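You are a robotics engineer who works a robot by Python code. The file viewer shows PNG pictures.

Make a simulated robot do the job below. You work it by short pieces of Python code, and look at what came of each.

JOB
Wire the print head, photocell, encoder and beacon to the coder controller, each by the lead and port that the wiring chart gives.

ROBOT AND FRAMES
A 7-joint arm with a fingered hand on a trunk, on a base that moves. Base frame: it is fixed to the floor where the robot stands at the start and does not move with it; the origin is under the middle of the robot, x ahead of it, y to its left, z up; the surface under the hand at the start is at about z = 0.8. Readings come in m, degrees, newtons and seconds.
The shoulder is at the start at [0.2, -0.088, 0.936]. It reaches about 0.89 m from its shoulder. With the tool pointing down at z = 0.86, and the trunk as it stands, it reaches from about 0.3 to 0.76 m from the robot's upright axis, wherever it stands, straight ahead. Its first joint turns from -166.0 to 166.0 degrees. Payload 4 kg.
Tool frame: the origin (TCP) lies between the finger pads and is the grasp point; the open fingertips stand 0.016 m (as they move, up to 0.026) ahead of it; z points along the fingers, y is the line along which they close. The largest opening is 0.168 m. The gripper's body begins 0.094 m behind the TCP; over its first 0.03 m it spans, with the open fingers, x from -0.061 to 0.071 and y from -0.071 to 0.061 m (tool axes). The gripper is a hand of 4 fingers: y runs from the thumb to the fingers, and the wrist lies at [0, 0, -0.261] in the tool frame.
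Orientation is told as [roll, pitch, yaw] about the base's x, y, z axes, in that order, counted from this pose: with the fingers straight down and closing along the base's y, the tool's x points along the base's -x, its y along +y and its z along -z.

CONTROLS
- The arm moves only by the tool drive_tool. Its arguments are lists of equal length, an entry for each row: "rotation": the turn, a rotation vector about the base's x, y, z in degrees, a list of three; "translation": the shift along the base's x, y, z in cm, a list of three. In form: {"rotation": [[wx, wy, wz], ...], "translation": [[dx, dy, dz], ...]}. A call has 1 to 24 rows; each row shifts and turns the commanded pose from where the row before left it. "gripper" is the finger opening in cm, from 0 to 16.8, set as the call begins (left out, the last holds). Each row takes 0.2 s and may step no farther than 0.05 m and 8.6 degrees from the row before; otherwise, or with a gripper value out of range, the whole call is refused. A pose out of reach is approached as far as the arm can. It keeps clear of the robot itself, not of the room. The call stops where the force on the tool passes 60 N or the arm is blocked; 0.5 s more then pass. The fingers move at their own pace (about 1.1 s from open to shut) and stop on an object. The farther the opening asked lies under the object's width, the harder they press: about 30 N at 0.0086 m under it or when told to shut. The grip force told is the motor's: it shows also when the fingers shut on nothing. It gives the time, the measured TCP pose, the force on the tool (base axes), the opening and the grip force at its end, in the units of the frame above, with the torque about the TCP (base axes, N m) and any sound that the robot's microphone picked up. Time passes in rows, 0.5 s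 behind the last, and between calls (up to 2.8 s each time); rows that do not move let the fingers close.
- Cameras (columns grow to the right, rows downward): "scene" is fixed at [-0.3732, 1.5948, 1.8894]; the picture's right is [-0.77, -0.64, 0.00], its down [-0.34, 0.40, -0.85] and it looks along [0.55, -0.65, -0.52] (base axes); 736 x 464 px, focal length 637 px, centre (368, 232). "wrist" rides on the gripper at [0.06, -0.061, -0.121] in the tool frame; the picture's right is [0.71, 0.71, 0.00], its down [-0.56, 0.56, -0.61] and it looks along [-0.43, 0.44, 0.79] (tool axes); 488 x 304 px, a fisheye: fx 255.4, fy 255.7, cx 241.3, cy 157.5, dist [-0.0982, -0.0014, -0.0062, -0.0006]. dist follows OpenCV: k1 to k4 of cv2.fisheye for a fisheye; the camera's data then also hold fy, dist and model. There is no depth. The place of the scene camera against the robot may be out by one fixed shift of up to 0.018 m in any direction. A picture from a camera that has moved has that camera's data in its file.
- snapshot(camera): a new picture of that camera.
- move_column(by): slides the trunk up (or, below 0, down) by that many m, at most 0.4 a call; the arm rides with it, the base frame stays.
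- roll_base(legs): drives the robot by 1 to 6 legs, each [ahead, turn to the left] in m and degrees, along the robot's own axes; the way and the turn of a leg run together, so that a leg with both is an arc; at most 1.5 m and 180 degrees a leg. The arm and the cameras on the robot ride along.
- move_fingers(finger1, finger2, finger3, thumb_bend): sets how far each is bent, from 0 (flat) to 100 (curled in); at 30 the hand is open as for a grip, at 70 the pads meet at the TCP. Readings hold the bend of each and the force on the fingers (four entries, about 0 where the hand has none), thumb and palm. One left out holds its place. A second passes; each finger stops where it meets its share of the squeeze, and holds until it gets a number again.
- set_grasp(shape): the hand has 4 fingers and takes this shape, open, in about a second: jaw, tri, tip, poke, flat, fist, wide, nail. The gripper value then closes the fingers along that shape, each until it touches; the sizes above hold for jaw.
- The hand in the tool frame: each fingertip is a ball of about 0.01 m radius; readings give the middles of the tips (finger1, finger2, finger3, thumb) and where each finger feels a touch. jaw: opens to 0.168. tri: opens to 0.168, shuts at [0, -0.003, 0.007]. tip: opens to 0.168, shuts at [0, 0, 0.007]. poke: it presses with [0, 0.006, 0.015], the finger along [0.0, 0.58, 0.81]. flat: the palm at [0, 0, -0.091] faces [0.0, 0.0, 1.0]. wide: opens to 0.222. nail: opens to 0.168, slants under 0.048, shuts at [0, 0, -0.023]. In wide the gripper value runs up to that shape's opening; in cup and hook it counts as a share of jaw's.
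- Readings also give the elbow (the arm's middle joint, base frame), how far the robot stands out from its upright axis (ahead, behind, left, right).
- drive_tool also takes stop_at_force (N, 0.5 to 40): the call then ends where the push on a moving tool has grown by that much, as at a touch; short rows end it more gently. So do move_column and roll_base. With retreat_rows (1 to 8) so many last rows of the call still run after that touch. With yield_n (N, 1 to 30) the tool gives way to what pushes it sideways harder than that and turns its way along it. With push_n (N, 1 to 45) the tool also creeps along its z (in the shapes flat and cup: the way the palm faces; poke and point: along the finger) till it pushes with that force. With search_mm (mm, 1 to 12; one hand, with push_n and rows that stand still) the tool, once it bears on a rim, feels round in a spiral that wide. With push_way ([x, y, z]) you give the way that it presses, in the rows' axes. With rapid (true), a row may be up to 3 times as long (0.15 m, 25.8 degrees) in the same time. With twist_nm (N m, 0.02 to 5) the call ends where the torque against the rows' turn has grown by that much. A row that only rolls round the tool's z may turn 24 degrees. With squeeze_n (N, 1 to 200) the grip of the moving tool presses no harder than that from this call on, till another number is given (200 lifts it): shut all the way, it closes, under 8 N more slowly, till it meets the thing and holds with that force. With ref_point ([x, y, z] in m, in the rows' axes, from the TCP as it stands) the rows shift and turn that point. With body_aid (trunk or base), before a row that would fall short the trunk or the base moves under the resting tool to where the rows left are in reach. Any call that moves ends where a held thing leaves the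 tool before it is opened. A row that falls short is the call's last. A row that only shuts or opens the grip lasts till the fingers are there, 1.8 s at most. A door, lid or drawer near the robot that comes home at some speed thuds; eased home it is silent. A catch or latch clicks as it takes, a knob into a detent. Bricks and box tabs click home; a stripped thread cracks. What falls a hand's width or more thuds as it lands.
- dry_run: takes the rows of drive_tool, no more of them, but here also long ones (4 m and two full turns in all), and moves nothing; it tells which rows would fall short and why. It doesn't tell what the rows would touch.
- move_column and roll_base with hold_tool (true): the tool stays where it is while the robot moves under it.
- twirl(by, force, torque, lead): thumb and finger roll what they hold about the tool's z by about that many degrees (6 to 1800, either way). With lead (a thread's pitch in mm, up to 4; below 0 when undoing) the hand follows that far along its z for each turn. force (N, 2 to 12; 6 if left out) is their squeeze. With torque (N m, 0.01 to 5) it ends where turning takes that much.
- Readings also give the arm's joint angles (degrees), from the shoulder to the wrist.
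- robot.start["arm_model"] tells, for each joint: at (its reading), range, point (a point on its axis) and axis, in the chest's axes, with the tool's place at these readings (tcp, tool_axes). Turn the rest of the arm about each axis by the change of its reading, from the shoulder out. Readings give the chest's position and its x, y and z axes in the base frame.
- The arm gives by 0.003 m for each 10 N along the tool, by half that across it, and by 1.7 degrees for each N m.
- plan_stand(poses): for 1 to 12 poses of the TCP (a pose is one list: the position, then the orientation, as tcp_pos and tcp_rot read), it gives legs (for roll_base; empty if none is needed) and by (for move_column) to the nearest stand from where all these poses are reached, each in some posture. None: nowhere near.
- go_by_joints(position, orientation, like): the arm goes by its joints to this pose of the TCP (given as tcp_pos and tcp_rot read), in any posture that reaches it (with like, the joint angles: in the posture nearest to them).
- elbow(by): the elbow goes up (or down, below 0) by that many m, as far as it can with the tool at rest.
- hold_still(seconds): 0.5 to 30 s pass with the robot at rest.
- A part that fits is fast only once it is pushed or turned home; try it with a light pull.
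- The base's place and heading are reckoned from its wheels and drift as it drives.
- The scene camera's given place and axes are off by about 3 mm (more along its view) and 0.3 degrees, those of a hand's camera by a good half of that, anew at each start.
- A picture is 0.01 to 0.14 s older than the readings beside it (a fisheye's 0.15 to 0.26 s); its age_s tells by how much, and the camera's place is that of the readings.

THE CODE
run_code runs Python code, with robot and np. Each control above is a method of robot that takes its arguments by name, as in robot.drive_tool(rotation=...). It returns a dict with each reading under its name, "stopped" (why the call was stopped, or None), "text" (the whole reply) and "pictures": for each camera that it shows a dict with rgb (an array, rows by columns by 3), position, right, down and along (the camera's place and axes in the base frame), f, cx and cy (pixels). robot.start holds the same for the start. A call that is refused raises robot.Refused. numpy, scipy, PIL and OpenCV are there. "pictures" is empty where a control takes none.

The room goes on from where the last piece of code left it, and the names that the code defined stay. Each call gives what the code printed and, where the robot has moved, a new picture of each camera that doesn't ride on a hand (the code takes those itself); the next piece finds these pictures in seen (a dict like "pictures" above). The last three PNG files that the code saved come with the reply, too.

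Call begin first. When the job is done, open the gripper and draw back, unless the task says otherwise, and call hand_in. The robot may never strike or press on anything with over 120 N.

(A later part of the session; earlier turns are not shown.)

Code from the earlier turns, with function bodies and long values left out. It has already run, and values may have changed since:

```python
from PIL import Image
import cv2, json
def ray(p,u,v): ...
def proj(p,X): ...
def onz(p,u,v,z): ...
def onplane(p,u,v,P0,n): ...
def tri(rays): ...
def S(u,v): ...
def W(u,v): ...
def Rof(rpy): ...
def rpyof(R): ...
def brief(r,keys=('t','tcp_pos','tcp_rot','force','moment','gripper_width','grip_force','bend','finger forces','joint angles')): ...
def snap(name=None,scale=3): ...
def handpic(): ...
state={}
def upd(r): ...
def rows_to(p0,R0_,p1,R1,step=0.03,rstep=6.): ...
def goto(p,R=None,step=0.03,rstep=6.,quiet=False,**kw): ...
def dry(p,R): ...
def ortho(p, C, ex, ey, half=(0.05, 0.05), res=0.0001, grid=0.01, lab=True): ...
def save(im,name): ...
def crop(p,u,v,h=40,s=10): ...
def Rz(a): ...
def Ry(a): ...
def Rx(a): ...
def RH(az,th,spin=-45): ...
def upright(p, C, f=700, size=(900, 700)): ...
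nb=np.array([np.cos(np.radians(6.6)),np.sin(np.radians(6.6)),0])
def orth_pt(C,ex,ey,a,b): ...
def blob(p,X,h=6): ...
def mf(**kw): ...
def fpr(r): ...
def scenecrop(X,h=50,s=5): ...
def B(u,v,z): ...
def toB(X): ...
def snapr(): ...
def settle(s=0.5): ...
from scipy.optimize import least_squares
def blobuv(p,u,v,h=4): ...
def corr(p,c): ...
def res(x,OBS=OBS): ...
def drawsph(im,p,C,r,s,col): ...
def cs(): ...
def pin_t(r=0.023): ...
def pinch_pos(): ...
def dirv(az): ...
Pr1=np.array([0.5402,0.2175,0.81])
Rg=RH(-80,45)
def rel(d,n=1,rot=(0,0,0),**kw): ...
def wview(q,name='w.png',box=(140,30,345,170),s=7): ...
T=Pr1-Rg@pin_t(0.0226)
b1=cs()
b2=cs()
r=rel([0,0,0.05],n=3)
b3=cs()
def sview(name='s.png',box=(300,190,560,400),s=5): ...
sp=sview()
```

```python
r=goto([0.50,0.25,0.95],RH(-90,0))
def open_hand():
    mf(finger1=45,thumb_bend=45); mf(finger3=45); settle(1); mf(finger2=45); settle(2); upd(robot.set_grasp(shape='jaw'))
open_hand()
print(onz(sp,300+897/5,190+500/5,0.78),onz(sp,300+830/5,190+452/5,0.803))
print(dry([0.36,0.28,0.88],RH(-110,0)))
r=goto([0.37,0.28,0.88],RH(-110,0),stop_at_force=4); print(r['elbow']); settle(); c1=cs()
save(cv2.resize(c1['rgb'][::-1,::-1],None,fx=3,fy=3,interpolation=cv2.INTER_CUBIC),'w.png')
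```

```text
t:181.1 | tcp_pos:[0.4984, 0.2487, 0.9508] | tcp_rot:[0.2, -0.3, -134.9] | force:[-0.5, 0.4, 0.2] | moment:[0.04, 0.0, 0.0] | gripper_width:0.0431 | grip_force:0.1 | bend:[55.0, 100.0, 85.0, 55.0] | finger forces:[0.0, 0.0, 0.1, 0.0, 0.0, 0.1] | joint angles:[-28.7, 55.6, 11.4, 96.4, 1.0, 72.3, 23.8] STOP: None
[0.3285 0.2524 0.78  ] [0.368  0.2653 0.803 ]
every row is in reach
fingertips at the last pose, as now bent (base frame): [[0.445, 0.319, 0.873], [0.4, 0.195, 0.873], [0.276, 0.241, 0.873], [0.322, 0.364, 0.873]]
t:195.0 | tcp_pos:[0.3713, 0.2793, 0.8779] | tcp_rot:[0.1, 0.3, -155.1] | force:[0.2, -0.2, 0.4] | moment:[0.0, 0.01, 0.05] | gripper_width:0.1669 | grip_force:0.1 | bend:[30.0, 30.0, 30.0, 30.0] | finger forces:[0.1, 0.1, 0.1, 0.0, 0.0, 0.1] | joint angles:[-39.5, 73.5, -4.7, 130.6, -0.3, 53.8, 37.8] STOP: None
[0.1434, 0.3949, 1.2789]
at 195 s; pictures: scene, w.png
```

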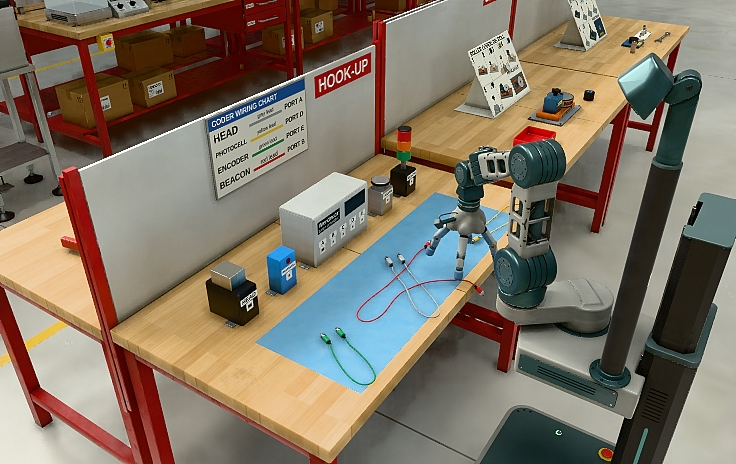

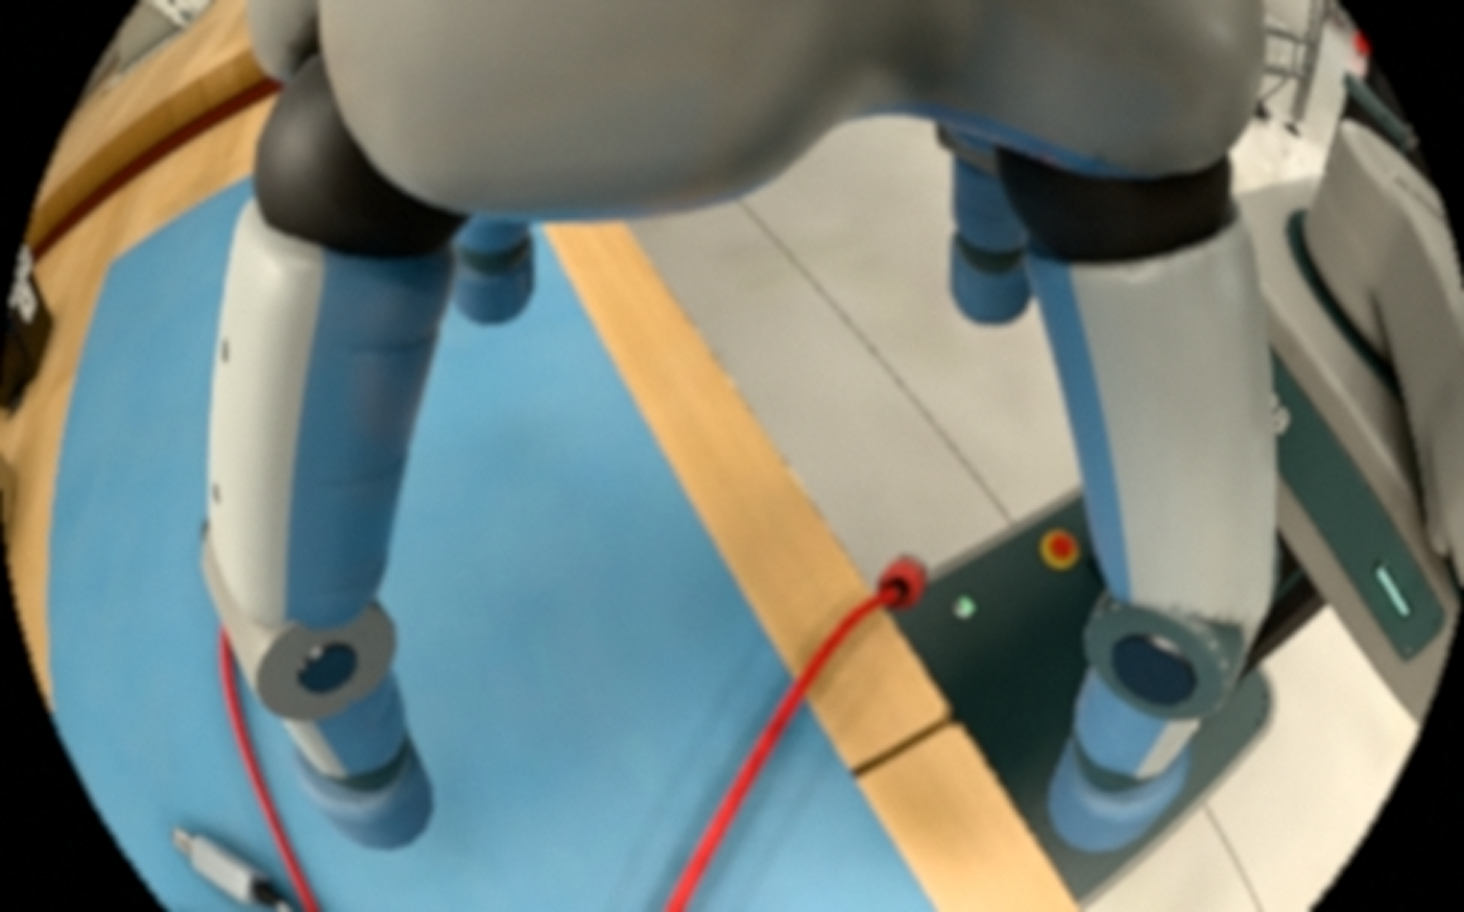

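```python
r=goto([0.34,0.27,0.865],RH(-50,0),stop_at_force=4); settle(); c2=cs()
print(dry([0.35,0.26,0.865],RH(30,0)))
r=goto([0.35,0.26,0.865],RH(30,0),stop_at_force=4); settle(); c3=cs()
o,d=ray(c1,487-903/3,303-583/3)
Xg=o+d*(0.79-o[2])/d[2]; print(Xg)
ims=[]
for c in (c1,c2,c3):
    u,v=proj(c,Xg); print(u,v); ims.append(crop(c,u,v,35,8))
save(np.hstack(ims),'o.png')
```

```text
t:198.2 | tcp_pos:[0.3396, 0.2724, 0.8677] | tcp_rot:[-0.3, -0.1, -95.3] | force:[-0.4, 0.2, 0.6] | moment:[-0.01, 0.01, -0.02] | gripper_width:0.1669 | grip_force:0.0 | bend:[30.0, 30.0, 30.0, 30.0] | finger forces:[0.0, 0.1, 0.0, 0.0, 0.0, 0.0] | joint angles:[-38.9, 77.6, -8.2, 136.7, 0.3, 51.6, -27.0] STOP: None
every row is in reach
fingertips at the last pose, as now bent (base frame): [[0.26, 0.283, 0.857], [0.374, 0.35, 0.857], [0.44, 0.235, 0.857], [0.326, 0.169, 0.857]]
t:202.0 | tcp_pos:[0.3494, 0.2585, 0.8638] | tcp_rot:[0.0, -0.2, -14.6] | force:[0.3, 0.7, 0.1] | moment:[-0.03, -0.03, 0.02] | gripper_width:0.1669 | grip_force:0.0 | bend:[30.0, 30.0, 30.0, 30.0] | finger forces:[0.0, 0.1, 0.0, 0.0, 0.1, 0.0] | joint angles:[-30.4, 69.2, -9.7, 139.0, -0.1, 50.6, -107.4] STOP: None
[0.3141 0.2762 0.79  ]
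186.00207149029967 108.6716715513159
220.00090711575066 68.21018219608793
282.161025478591 68.10952379553659
at 202 s; pictures: scene, o.png
```

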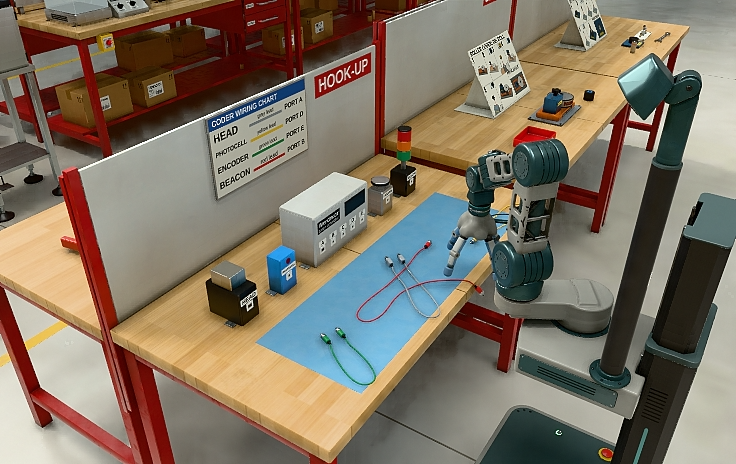

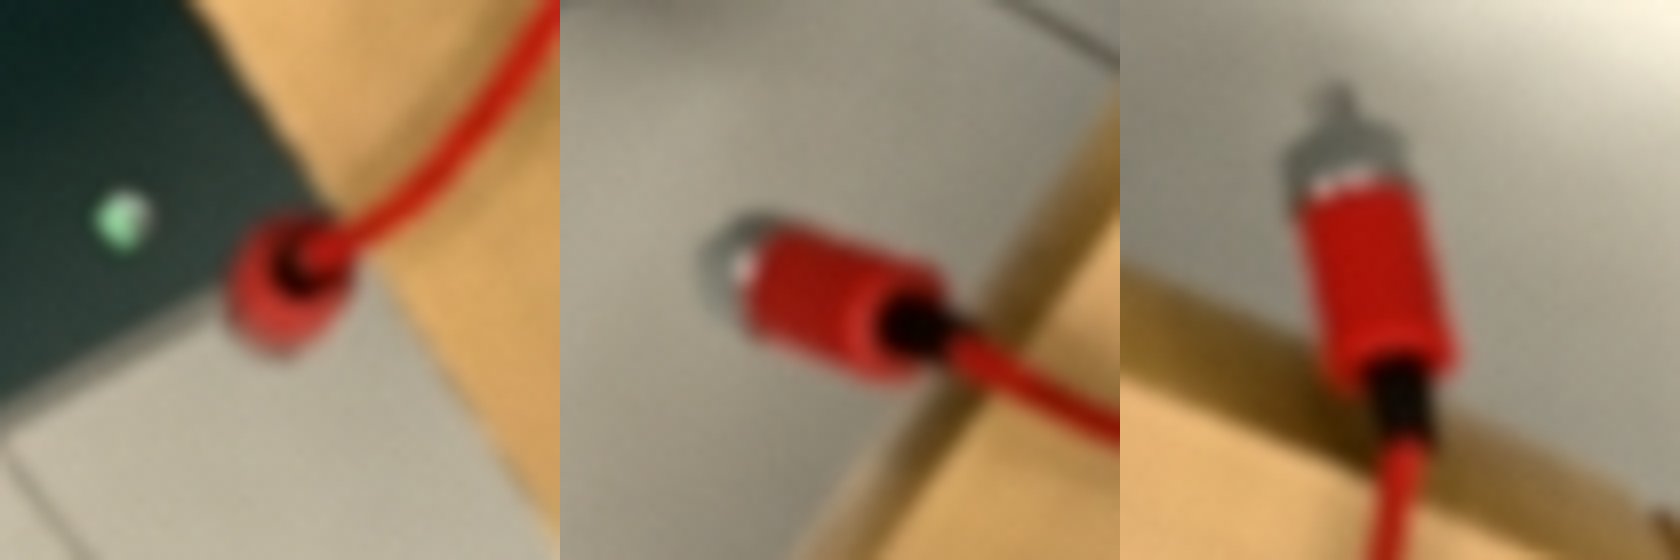

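```python
# plug model: s along axis, 0 = collar front
SEG=[(-0.0375,-0.0285,0.0028,0.0038),(-0.0285,-0.008,0.007,0.007),(-0.008,0,0.0066,0.0066),(0,0.0085,0.0022,0.0022)]
def basis(a):
    a=a/np.linalg.norm(a); e1=np.cross([0,0,1],a) if abs(a[2])<0.95 else np.cross([0,1,0],a); e1/=np.linalg.norm(e1); return a,e1,np.cross(a,e1)
def drawplug(im,p,F,a,tf,col=(0,255,255)):
    a,e1,e2=basis(np.array(a,float)); t=np.linspace(0,2*np.pi,40)[:,None]
    for s0,s1,r0,r1 in SEG:
        pts=np.vstack([F+a*s+r*(np.cos(t)*e1+np.sin(t)*e2) for s,r in((s0,r0),(s1,r1))])
        uv=tf(proj(p,pts)); h=cv2.convexHull(np.round(uv).astype(np.int32))
        cv2.polylines(im,[h],True,col,1)
def cropov(p,X,plug=None,h=35,s=8,extra=None):
    u,v=proj(p,X);u=int(round(u));v=int(round(v))
    im=crop(p,u,v,h,s).copy(); tf=lambda uv:(uv-[u-h,v-h]+0.5)*s-0.5
    if plug is not None: drawplug(im,p,plug[0],plug[1],tf)
    if extra is not None:
        for E in extra: cv2.drawMarker(im,tuple(int(x) for x in np.round(tf(proj(p,E)))),(255,0,255),cv2.MARKER_CROSS,14,1)
    return im
def uncrop(p,X,x,y,h=35,s=8):
    u,v=proj(p,X);u=int(round(u));v=int(round(v)); return np.array([(x+0.5)/s-0.5+u-h,(y+0.5)/s-0.5+v-h])
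def axd(az,el): return np.array([np.cos(np.radians(az))*np.cos(np.radians(el)),np.sin(np.radians(az))*np.cos(np.radians(el)),np.sin(np.radians(el))])
def fitpts(pts,x0):
    f=lambda x:np.concatenate([proj(p,x[:3]+axd(x[3],x[4])*s)-uv for p,s,uv in pts])
    r=least_squares(f,x0,x_scale=[1e-3]*3+[1,1]); return r.x,r.fun
pts=[(c1,-0.0375,uncrop(c1,Xg,305,260)),(c1,-0.0285,uncrop(c1,Xg,297,270)),(c1,0,uncrop(c1,Xg,278,303)),
(c2,-0.0375,uncrop(c2,Xg,390,345)),(c2,-0.0285,uncrop(c2,Xg,335,325)),(c2,0,uncrop(c2,Xg,185,268)),
(c3,-0.0375,uncrop(c3,Xg,285,440)),(c3,-0.0285,uncrop(c3,Xg,275,362)),(c3,0.0085,uncrop(c3,Xg,210,88))]
x,f=fitpts(pts,[0.31,0.27,0.78,-135,-45]); print(x,f)
F2,A2=x[:3],axd(x[3],x[4]); print(toB(F2-0.019*A2),F2-0.019*A2)
print(toB(onz(c1,487-950/3,303-712/3,0.8)),toB(onz(c1,487-630/3,303-228/3,0.8)))
save(np.hstack([cropov(c,Xg,(F2,A2)) for c in (c1,c2,c3)]),'o.png')
```

```text
[   0.3064    0.2668    0.7745 -139.1691  -51.5212] [ 1.4706  0.5596  1.3907  0.7282  0.8382  0.474   0.0177 -0.1108  0.1421 -0.2784  0.3282 -0.2018  1.6036 -0.3737  0.72   -0.2395  0.5493 -0.3916]
[0.3448 0.2364 0.7894] [0.3153 0.2745 0.7894]
[0.3581 0.2842 0.8   ] [0.3584 0.0425 0.8   ]
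at 202 s; pictures: o.png
```

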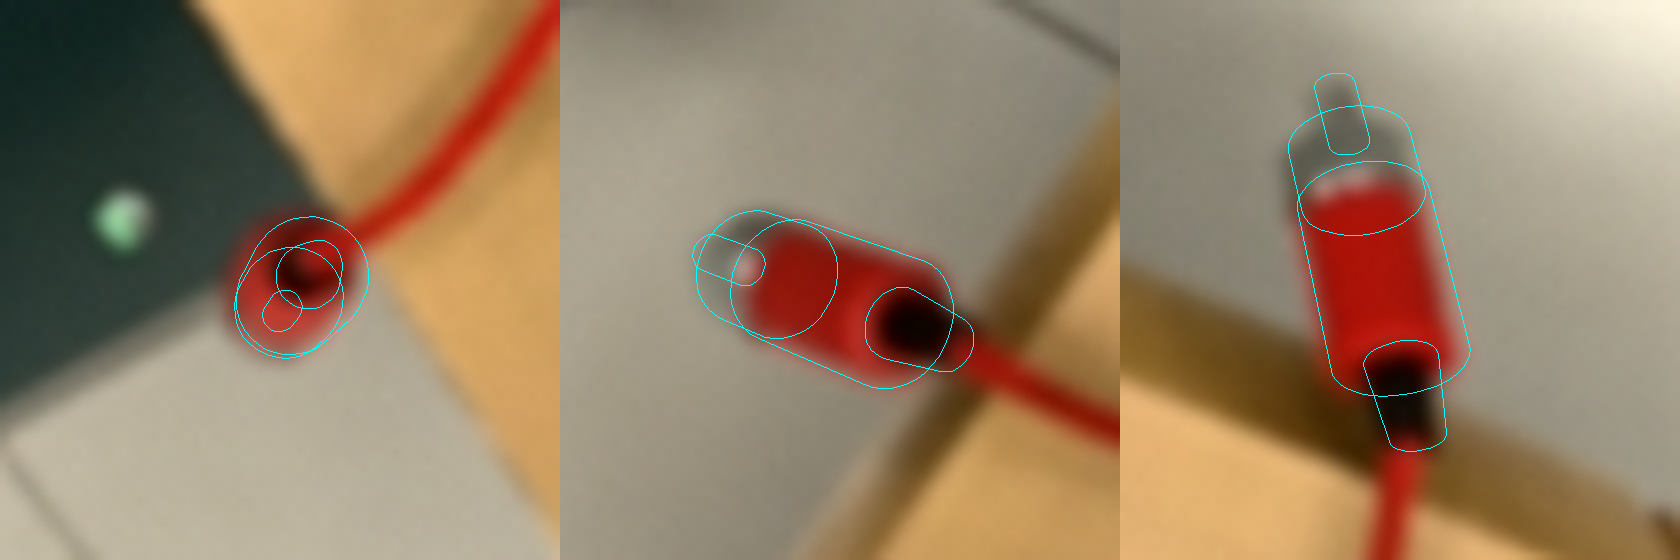

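```python
def Rgrasp(a,w,th,front=1):
    a=np.array(a,float);a/=np.linalg.norm(a); w=np.array(w,float); w=w-a*(a@w); w/=np.linalg.norm(w)
    t=np.radians(th); z=a*np.sin(t)-w*np.cos(t); x=front*(a*np.cos(t)+w*np.sin(t))
    return np.array([x,np.cross(z,x),z]).T
yl=np.cross(A2,nb); yl/=np.linalg.norm(yl); w2_=np.cross(A2,yl); 
if w2_@nb>0: w2_=-w2_
print(toB(yl),toB(w2_))
Pp=F2-0.020*A2
for fr in (1,-1):
    Rg=Rgrasp(A2,w2_,45,fr); T=Pp-Rg@[0,0,0.007]
    print(fr,rpyof(Rg),toB(Rg[:,2]),T)
    print(dry(T,Rg))
    print(robot.plan_stand(poses=[list(T)+list(rpyof(Rg))])['text'])
print(state['r']['text'])
```

```text
[ 0.     -0.9129  0.4082] [-0.8575  0.21    0.4696]
1 [-24.7443 -12.7952  12.4281] [ 0.2426 -0.396  -0.8856] [0.3138 0.2775 0.7963]
every row is in reach
fingertips at the last pose, as now bent (base frame): [[0.227, 0.256, 0.769], [0.306, 0.36, 0.752], [0.405, 0.294, 0.811], [0.326, 0.191, 0.828]]
legs: []
by: -0.1
-1 [  24.7443   12.7952 -167.5719] [ 0.2426 -0.396  -0.8856] [0.3138 0.2775 0.7963]
every row is in reach
fingertips at the last pose, as now bent (base frame): [[0.404, 0.296, 0.81], [0.325, 0.191, 0.828], [0.227, 0.257, 0.769], [0.306, 0.36, 0.751]]
legs: []
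by: -0.1
t: 202.5
tcp_pos: [0.3495, 0.2584, 0.8637]
tcp_rot: [0.0, -0.2, -14.7]
force: [0.2, 0.3, 0.4]
mean force: [0.2, -0.14, 0.11]
moment: [0.0, -0.01, 0.02]
gripper_width: 0.1669
grip_force: 0.1
shape: jaw
bend: [30.0, 30.0, 30.0, 30.0]
finger forces: [0.0, 0.0, 0.0, 0.0, 0.0, 0.0]
fingertips: [[0.0931, 0.0001, 0.0071], [-0.0003, 0.094, 0.0075], [-0.0932, 0.0002, 0.0069], [0.0001, -0.0937, 0.0075]]
joint angles: [-30.5, 69.2, -9.7, 139.0, -0.1, 50.5, -107.2]
elbow: [0.141, 0.3896, 1.2787]
trunk travel left (down, up): [-0.498, 0.092]
robot x, y, heading: [-0.044, 0.2772, 6.5]
stands out: [0.489, 0.259, 0.267, 0.267]
chest position: [-0.0432, 0.2764, 1.013]
chest axes: [[0.9932, 0.1163, 0.0], [-0.1163, 0.9932, -0.0001], [0.0, 0.0001, 1.0]]
at 202 s; pictures: scene
```

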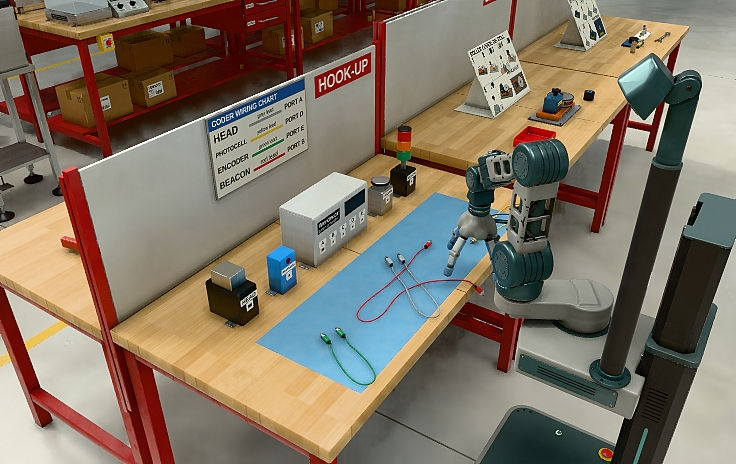

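```python
r=goto([0.36,0.27,0.90],RH(30,0))
def shapeA(front=1,o=57):
    mf(finger1=45,finger2=45,finger3=45,thumb_bend=45)
    a,b=('finger1','finger3') if front==1 else ('finger3','finger1')
    mf(**{a:100}); settle(2); mf(**{b:85}); settle(1.5); r=mf(finger2=o,thumb_bend=o); r=settle(0.5); fpr(r)
shapeA(1,57)
Rg=Rgrasp(A2,w2_,45,1); T=Pp-Rg@[0,0,0.007]
r=goto(T-0.05*Rg[:,2],Rg,stop_at_force=3); r=settle(); print(r['elbow'])
d1=cs()
r=goto(T-0.02*Rg[:,2],Rg,stop_at_force=2); r=settle()
d2=cs()
save(np.hstack([cropov(c,Pp,(F2,A2),h=60,s=6) for c in (d1,d2)]),'o.png')
```

```text
t:203.3 | tcp_pos:[0.3602, 0.2705, 0.8998] | tcp_rot:[-0.1, -0.3, -14.9] | force:[0.3, 0.1, 0.3] | moment:[0.02, 0.0, -0.01] | gripper_width:0.1669 | grip_force:0.2 | bend:[30.0, 30.0, 30.0, 30.0] | finger forces:[0.0, 0.1, 0.0, 0.1, 0.0, 0.1] | joint angles:[-31.9, 67.1, -12.6, 133.6, 0.1, 58.8, -103.8] STOP: None
[100.0, 56.0, 84.0, 56.0] [0.0, 0.0, 0.1, 0.0, 0.1, 0.1] [[-0.0227, 0.0006, -0.0527], [0.0002, 0.0395, 0.007], [0.0138, 0.0001, -0.017], [-0.0001, -0.0386, 0.0074]] 0.0598 0.1
t:215.8 | tcp_pos:[0.2996, 0.2957, 0.8399] | tcp_rot:[-24.7, -12.7, 12.0] | force:[0.0, -0.4, -0.1] | moment:[0.02, 0.0, -0.01] | gripper_width:0.0598 | grip_force:0.0 | bend:[100.0, 56.0, 84.0, 56.0] | finger forces:[0.0, 0.0, 0.0, 0.0, 0.0, 0.0] | joint angles:[-82.4, 98.5, -4.3, 147.8, 19.1, 14.7, -117.0] STOP: None
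[0.0338, 0.4461, 1.2772]
t:218.1 | tcp_pos:[0.3075, 0.285, 0.8143] | tcp_rot:[-24.7, -12.7, 12.6] | force:[0.0, 0.0, -0.1] | moment:[-0.01, 0.03, -0.02] | gripper_width:0.0598 | grip_force:0.0 | bend:[100.0, 56.0, 84.0, 56.0] | finger forces:[0.1, 0.0, 0.1, 0.0, 0.0, 0.0] | joint angles:[-85.2, 103.8, 4.9, 144.9, 17.5, 8.0, -117.4] STOP: None
at 219 s; pictures: scene, o.png
```

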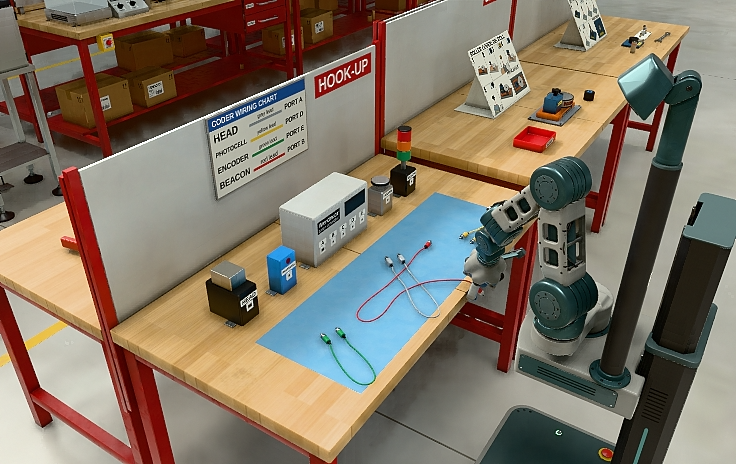

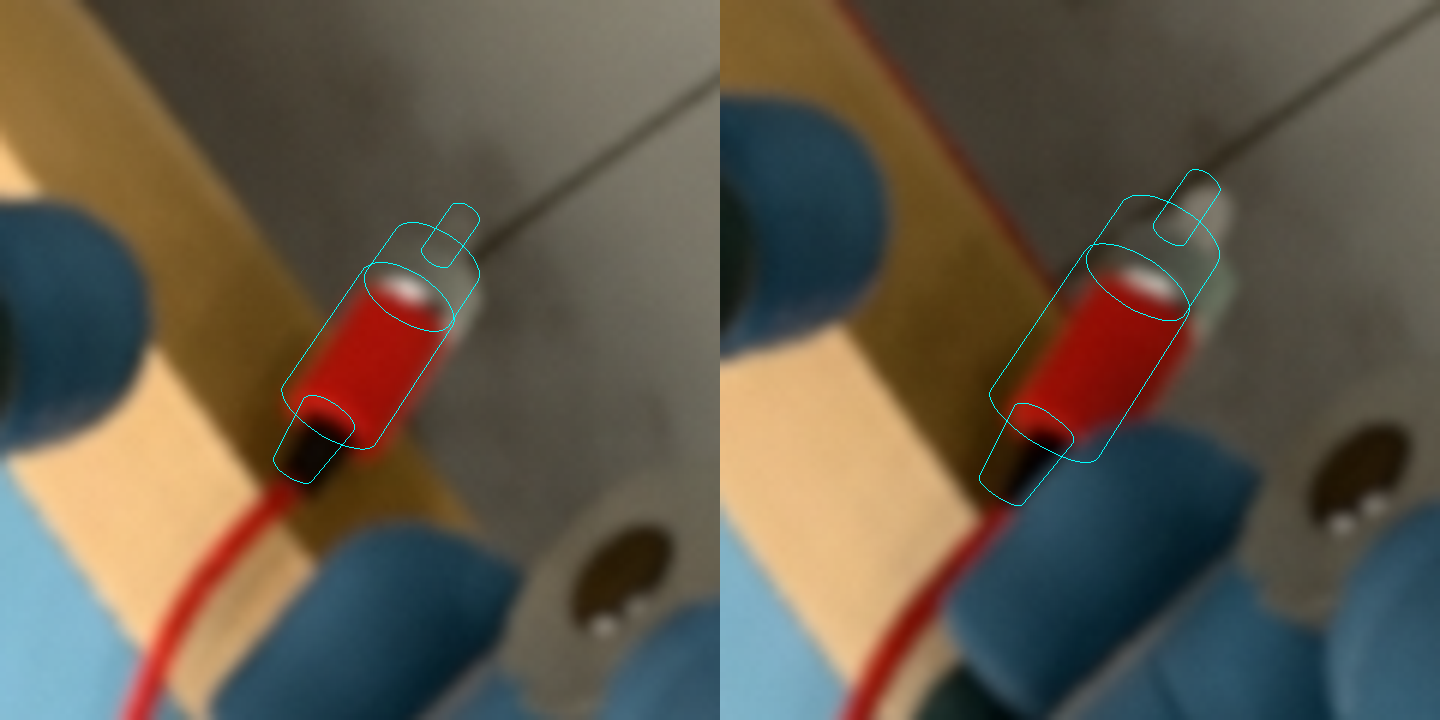

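```python
T=Pp-Rg@[0,0,0.007]+0.0015*Rg[:,1]
r=goto(T,Rg,step=0.005,stop_at_force=2,squeeze_n=8); r=settle(); print(state['p']-T)
e=[cs()]
def fp2(r): print(r['bend'],r['finger forces'],np.array(r['fingertips'])[[1,3]].round(4).tolist(),r['gripper_width'],r['grip_force'],r.get('touch'),r['force'])
for b in (62,65,67):
    r=mf(finger2=b,thumb_bend=b); fp2(r)
    if b>62: e.append(cs())
def tview(q,h=50,s=6,c=(243,125)):
    return crop(q,c[0],c[1],h,s)
save(np.hstack([tview(q) for q in e]),'o.png')
```

```text
t:220.0 | tcp_pos:[0.3145, 0.2791, 0.7971] | tcp_rot:[-24.7, -12.8, 12.5] | force:[0.0, -0.4, 0.3] | moment:[0.01, 0.0, -0.01] | gripper_width:0.0598 | grip_force:0.1 | bend:[100.0, 56.0, 84.0, 56.0] | finger forces:[0.0, 0.0, 0.0, 0.0, 0.0, 0.0] | joint angles:[-92.5, 110.7, 13.3, 138.9, 17.6, 5.8, -116.4] STOP: None
[0.001  0.0005 0.0015]
[100.0, 60.0, 84.0, 62.0] [0.0, 0.1, 0.0, 0.0, 0.1, 0.0] [[-0.0006, 0.0302, 0.0076], [0.0005, -0.0263, 0.0072]] 0.0541 0.1 None [-0.5, 0.5, -0.3]
[100.0, 64.0, 84.0, 65.0] [0.1, 0.0, 0.0, 0.0, 0.0, 0.0] [[-0.0007, 0.0222, 0.007], [-0.0002, -0.0202, 0.0071]] 0.0522 0.0 None [0.0, -0.8, 0.3]
[100.0, 67.0, 84.0, 67.0] [0.1, 0.3, 0.0, 0.0, 0.1, 0.1] [[0.0003, 0.0163, 0.0062], [-0.0005, -0.0164, 0.0068]] 0.0512 0.0 None [-0.4, 0.6, 0.2]
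at 224 s; pictures: scene, o.png
```

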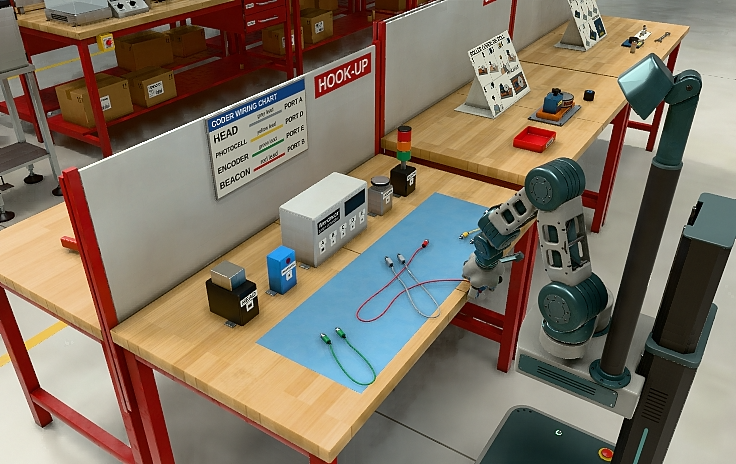

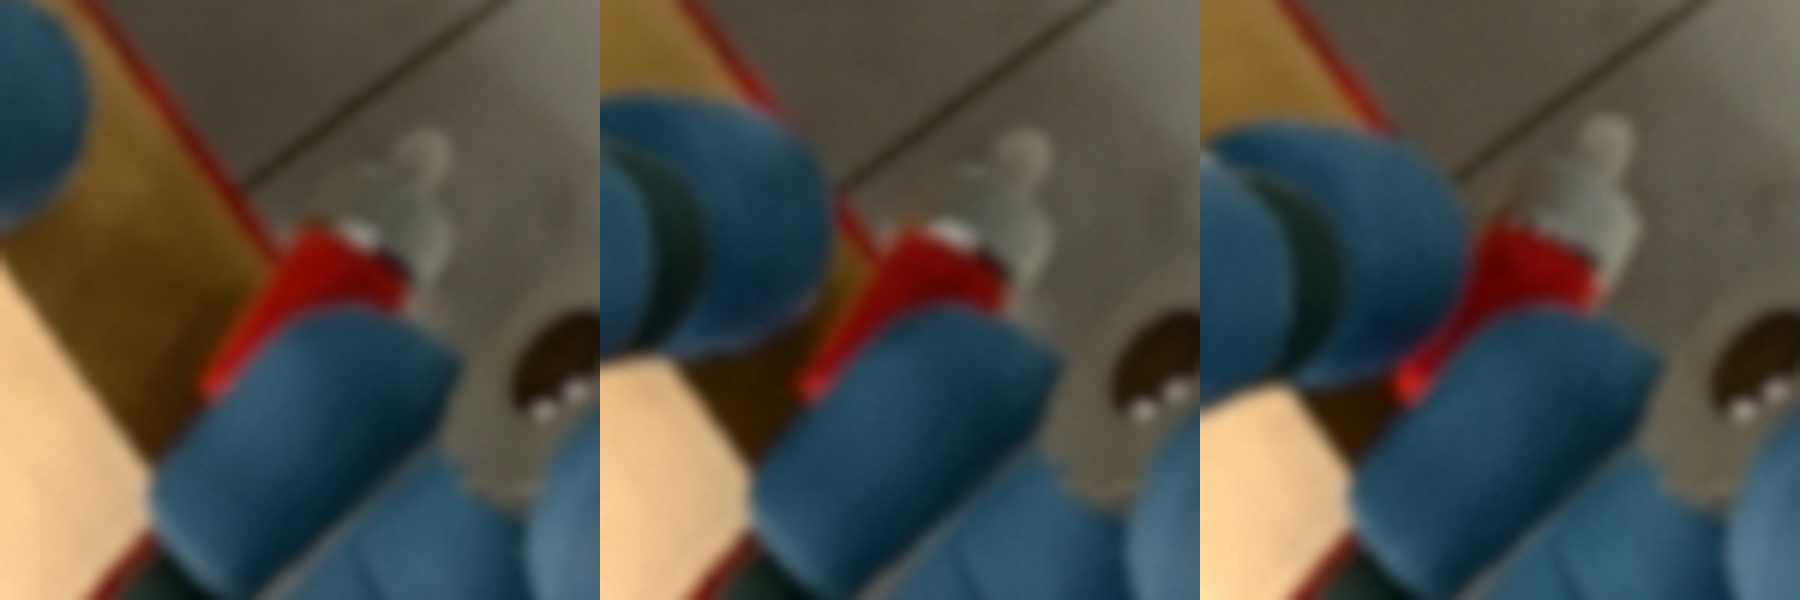

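```python
e=[]
for b in (68,69,70.5):
    r=mf(finger2=b,thumb_bend=b); fp2(r); r=settle(); fp2(r)
    e.append(cs())
save(np.hstack([tview(q) for q in e]),'o.png')
```

```text
[100.0, 67.0, 84.0, 68.0] [0.0, 2.5, 0.0, 0.0, 2.6, 0.0] [[-0.0002, 0.0149, 0.0076], [0.0004, -0.0145, 0.0069]] 0.0503 2.2 [None, [-0.0014, 0.0072, 0.0079], None, [-0.0011, -0.0066, 0.0077]] [0.4, -0.1, 0.4]
[100.0, 67.0, 84.0, 68.0] [0.0, 2.7, 0.0, 0.0, 2.5, 0.0] [[-0.0002, 0.0149, 0.0076], [0.0004, -0.0145, 0.0069]] 0.0506 2.7 [None, [-0.0008, 0.0079, 0.0075], None, [-0.0012, -0.0056, 0.0081]] [-0.3, -0.4, 0.3]
[100.0, 66.0, 84.0, 70.0] [0.1, 4.0, 0.0, 0.1, 4.3, 0.0] [[0.0001, 0.0166, 0.0091], [0.0001, -0.0118, 0.0077]] 0.0513 4.2 [None, [0.0001, 0.0095, 0.0093], None, [0.0003, -0.0057, 0.009]] [0.1, -0.3, 0.6]
[100.0, 67.0, 84.0, 69.0] [0.0, 1.3, 0.0, 0.1, 1.3, 0.0] [[-0.0006, 0.0138, 0.0076], [0.0001, -0.0161, 0.0098]] 0.0523 0.7 [None, [-0.0013, 0.0062, 0.0094], None, [-0.0012, -0.008, 0.0093]] [-0.6, 0.6, 0.2]
[100.0, 66.0, 84.0, 70.0] [0.1, 3.1, 0.1, 0.1, 3.2, 0.0] [[-0.0001, 0.0168, 0.0104], [-0.0003, -0.0129, 0.0082]] 0.0508 3.5 [None, [-0.0008, 0.0099, 0.0098], None, [-0.0015, -0.0053, 0.0092]] [0.0, -0.1, -0.4]
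[100.0, 65.0, 84.0, 71.0] [0.0, 4.7, 0.0, 0.0, 5.0, 0.0] [[-0.0002, 0.0177, 0.0107], [-0.0003, -0.0107, 0.0074]] 0.0498 5.1 [None, [-0.001, 0.0106, 0.0091], None, [-0.0013, -0.0032, 0.0085]] [-0.4, -0.9, 0.9]
at 230 s; pictures: scene, o.png
```

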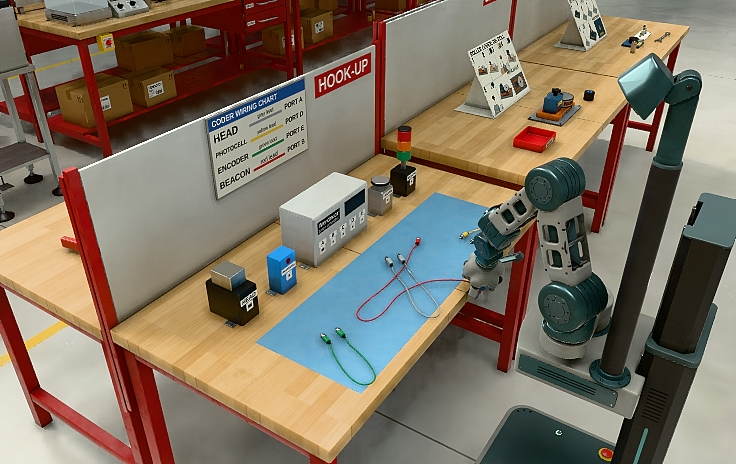

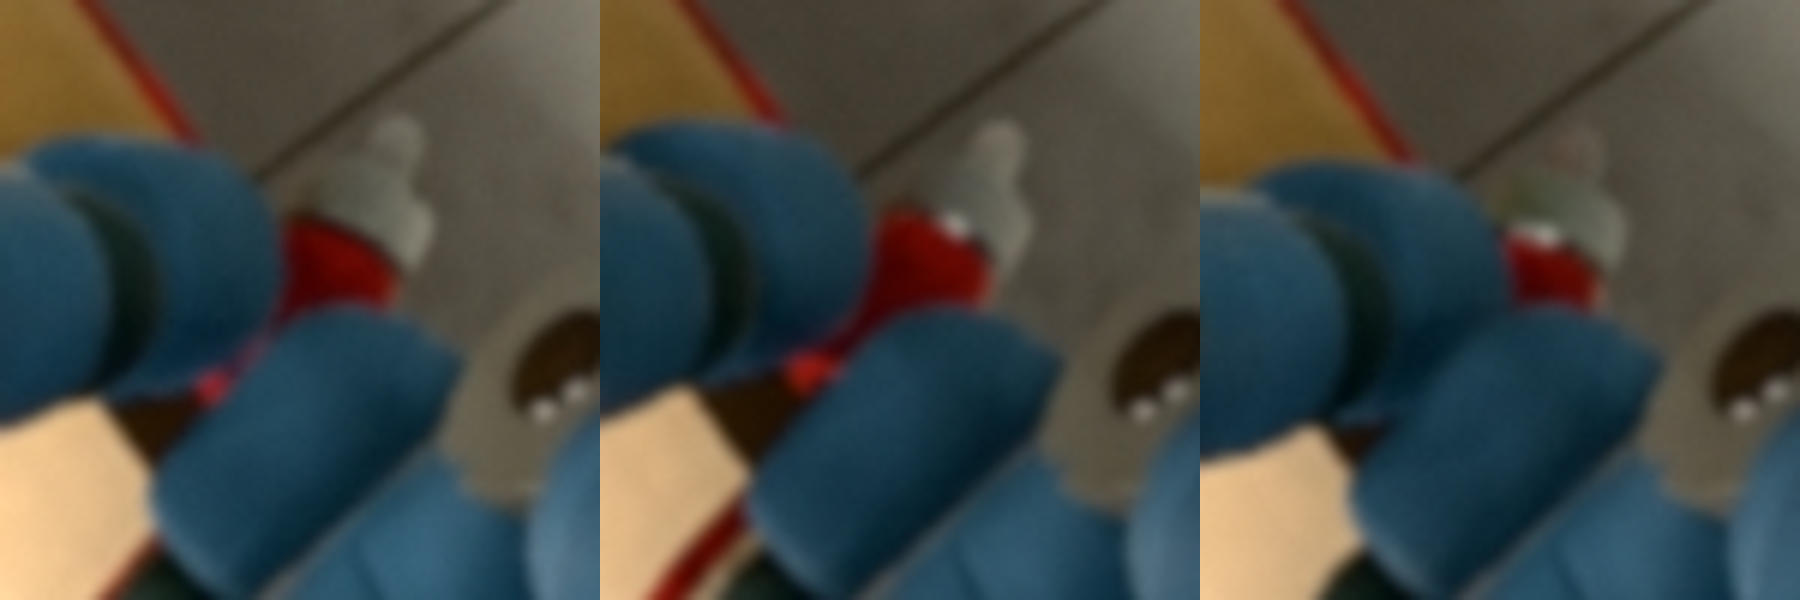

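```python
r=mf(finger2=68.3,thumb_bend=68.3); fp2(r)
for i in range(3): fp2(settle())
e=[cs()]
r=rel(-0.03*Rg[:,2],n=6); fp2(r); e.append(cs())
r=rel(0.05*nb+np.array([0,0,0.02]),n=8); fp2(r); e.append(cs()); brief(r)
save(np.hstack([tview(q) for q in e]),'o.png')
```

```text
[100.0, 67.0, 84.0, 68.0] [0.1, 0.0, 0.1, 0.1, 0.0, 0.0] [[0.0002, 0.0147, 0.0081], [-0.0008, -0.0137, 0.0071]] 0.0506 0.1 None [-0.1, 0.0, -0.8]
[100.0, 68.0, 84.0, 68.0] [0.0, 0.0, 0.1, 0.0, 0.1, 0.1] [[0.0, 0.0134, 0.0068], [-0.0008, -0.0137, 0.0071]] 0.0506 0.0 None [-0.5, 0.2, 0.2]
[100.0, 68.0, 84.0, 68.0] [0.0, 0.0, 0.0, 0.0, 0.1, 0.0] [[0.0, 0.0134, 0.0068], [-0.0008, -0.0137, 0.0071]] 0.0506 0.2 None [0.4, 0.3, -0.6]
[100.0, 68.0, 84.0, 68.0] [0.0, 0.1, 0.0, 0.1, 0.0, 0.0] [[0.0, 0.0134, 0.0068], [-0.0008, -0.0137, 0.0071]] 0.0506 0.1 None [0.3, -0.8, -0.4]
[100.0, 68.0, 84.0, 68.0] [0.1, 0.1, 0.0, 0.0, 0.0, 0.0] [[0.0, 0.0134, 0.0068], [-0.0008, -0.0137, 0.0071]] 0.0506 0.0 None [1.1, 0.2, 0.1]
[100.0, 68.0, 84.0, 68.0] [0.0, 0.0, 0.0, 0.0, 0.0, 0.0] [[0.0, 0.0134, 0.0068], [-0.0008, -0.0137, 0.0071]] 0.0506 0.0 None [-0.5, 0.1, -0.4]
t:236.8 | tcp_pos:[0.3556, 0.2963, 0.8424] | tcp_rot:[-24.8, -12.8, 12.5] | force:[-0.5, 0.1, -0.4] | moment:[0.02, -0.03, 0.02] | gripper_width:0.0506 | grip_force:0.0 | bend:[100.0, 68.0, 84.0, 68.0] | finger forces:[0.0, 0.0, 0.0, 0.0, 0.0, 0.0] | joint angles:[-93.1, 105.7, 11.1, 128.3, 20.7, 19.4, -116.1] STOP: None
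at 237 s; pictures: scene, o.png
```

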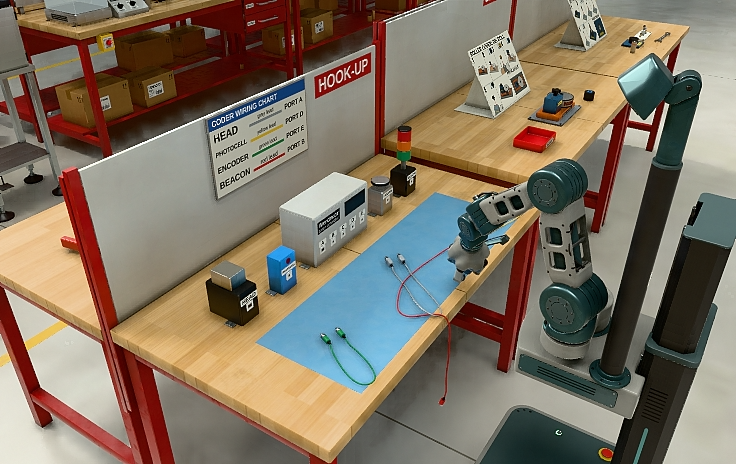

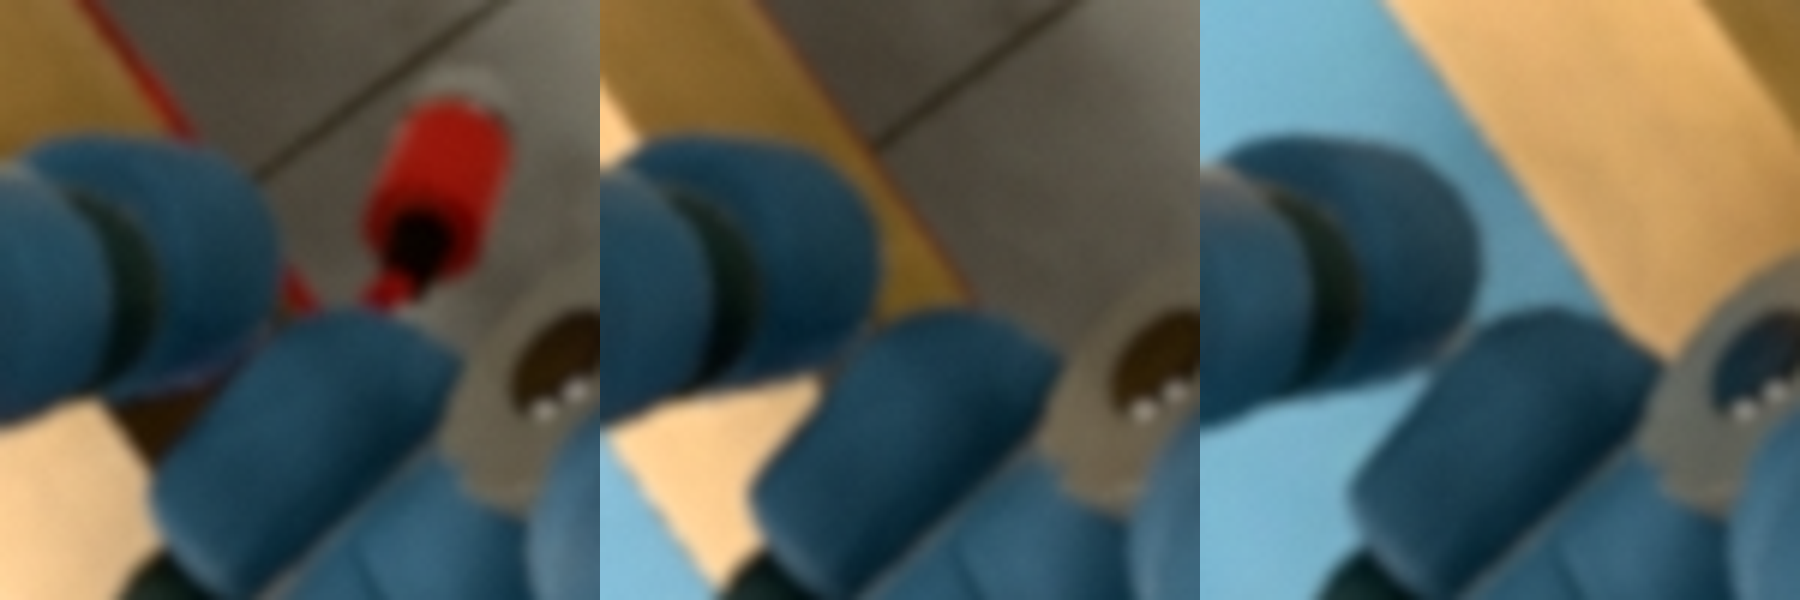

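```python
sp=seen['scene']
box=(370,215,510,420);s=7
save(np.array(Image.fromarray(sp['rgb']).crop(box).resize(((box[2]-box[0])*s,(box[3]-box[1])*s),Image.LANCZOS)),'s.png')
q=cs()
save(cv2.resize(q['rgb'],None,fx=3,fy=3,interpolation=cv2.INTER_CUBIC),'w.png')
sp2=sview('s2.png',box=box,s=7)
```

```text
at 241 s; pictures: s.png, w.png, s2.png
```

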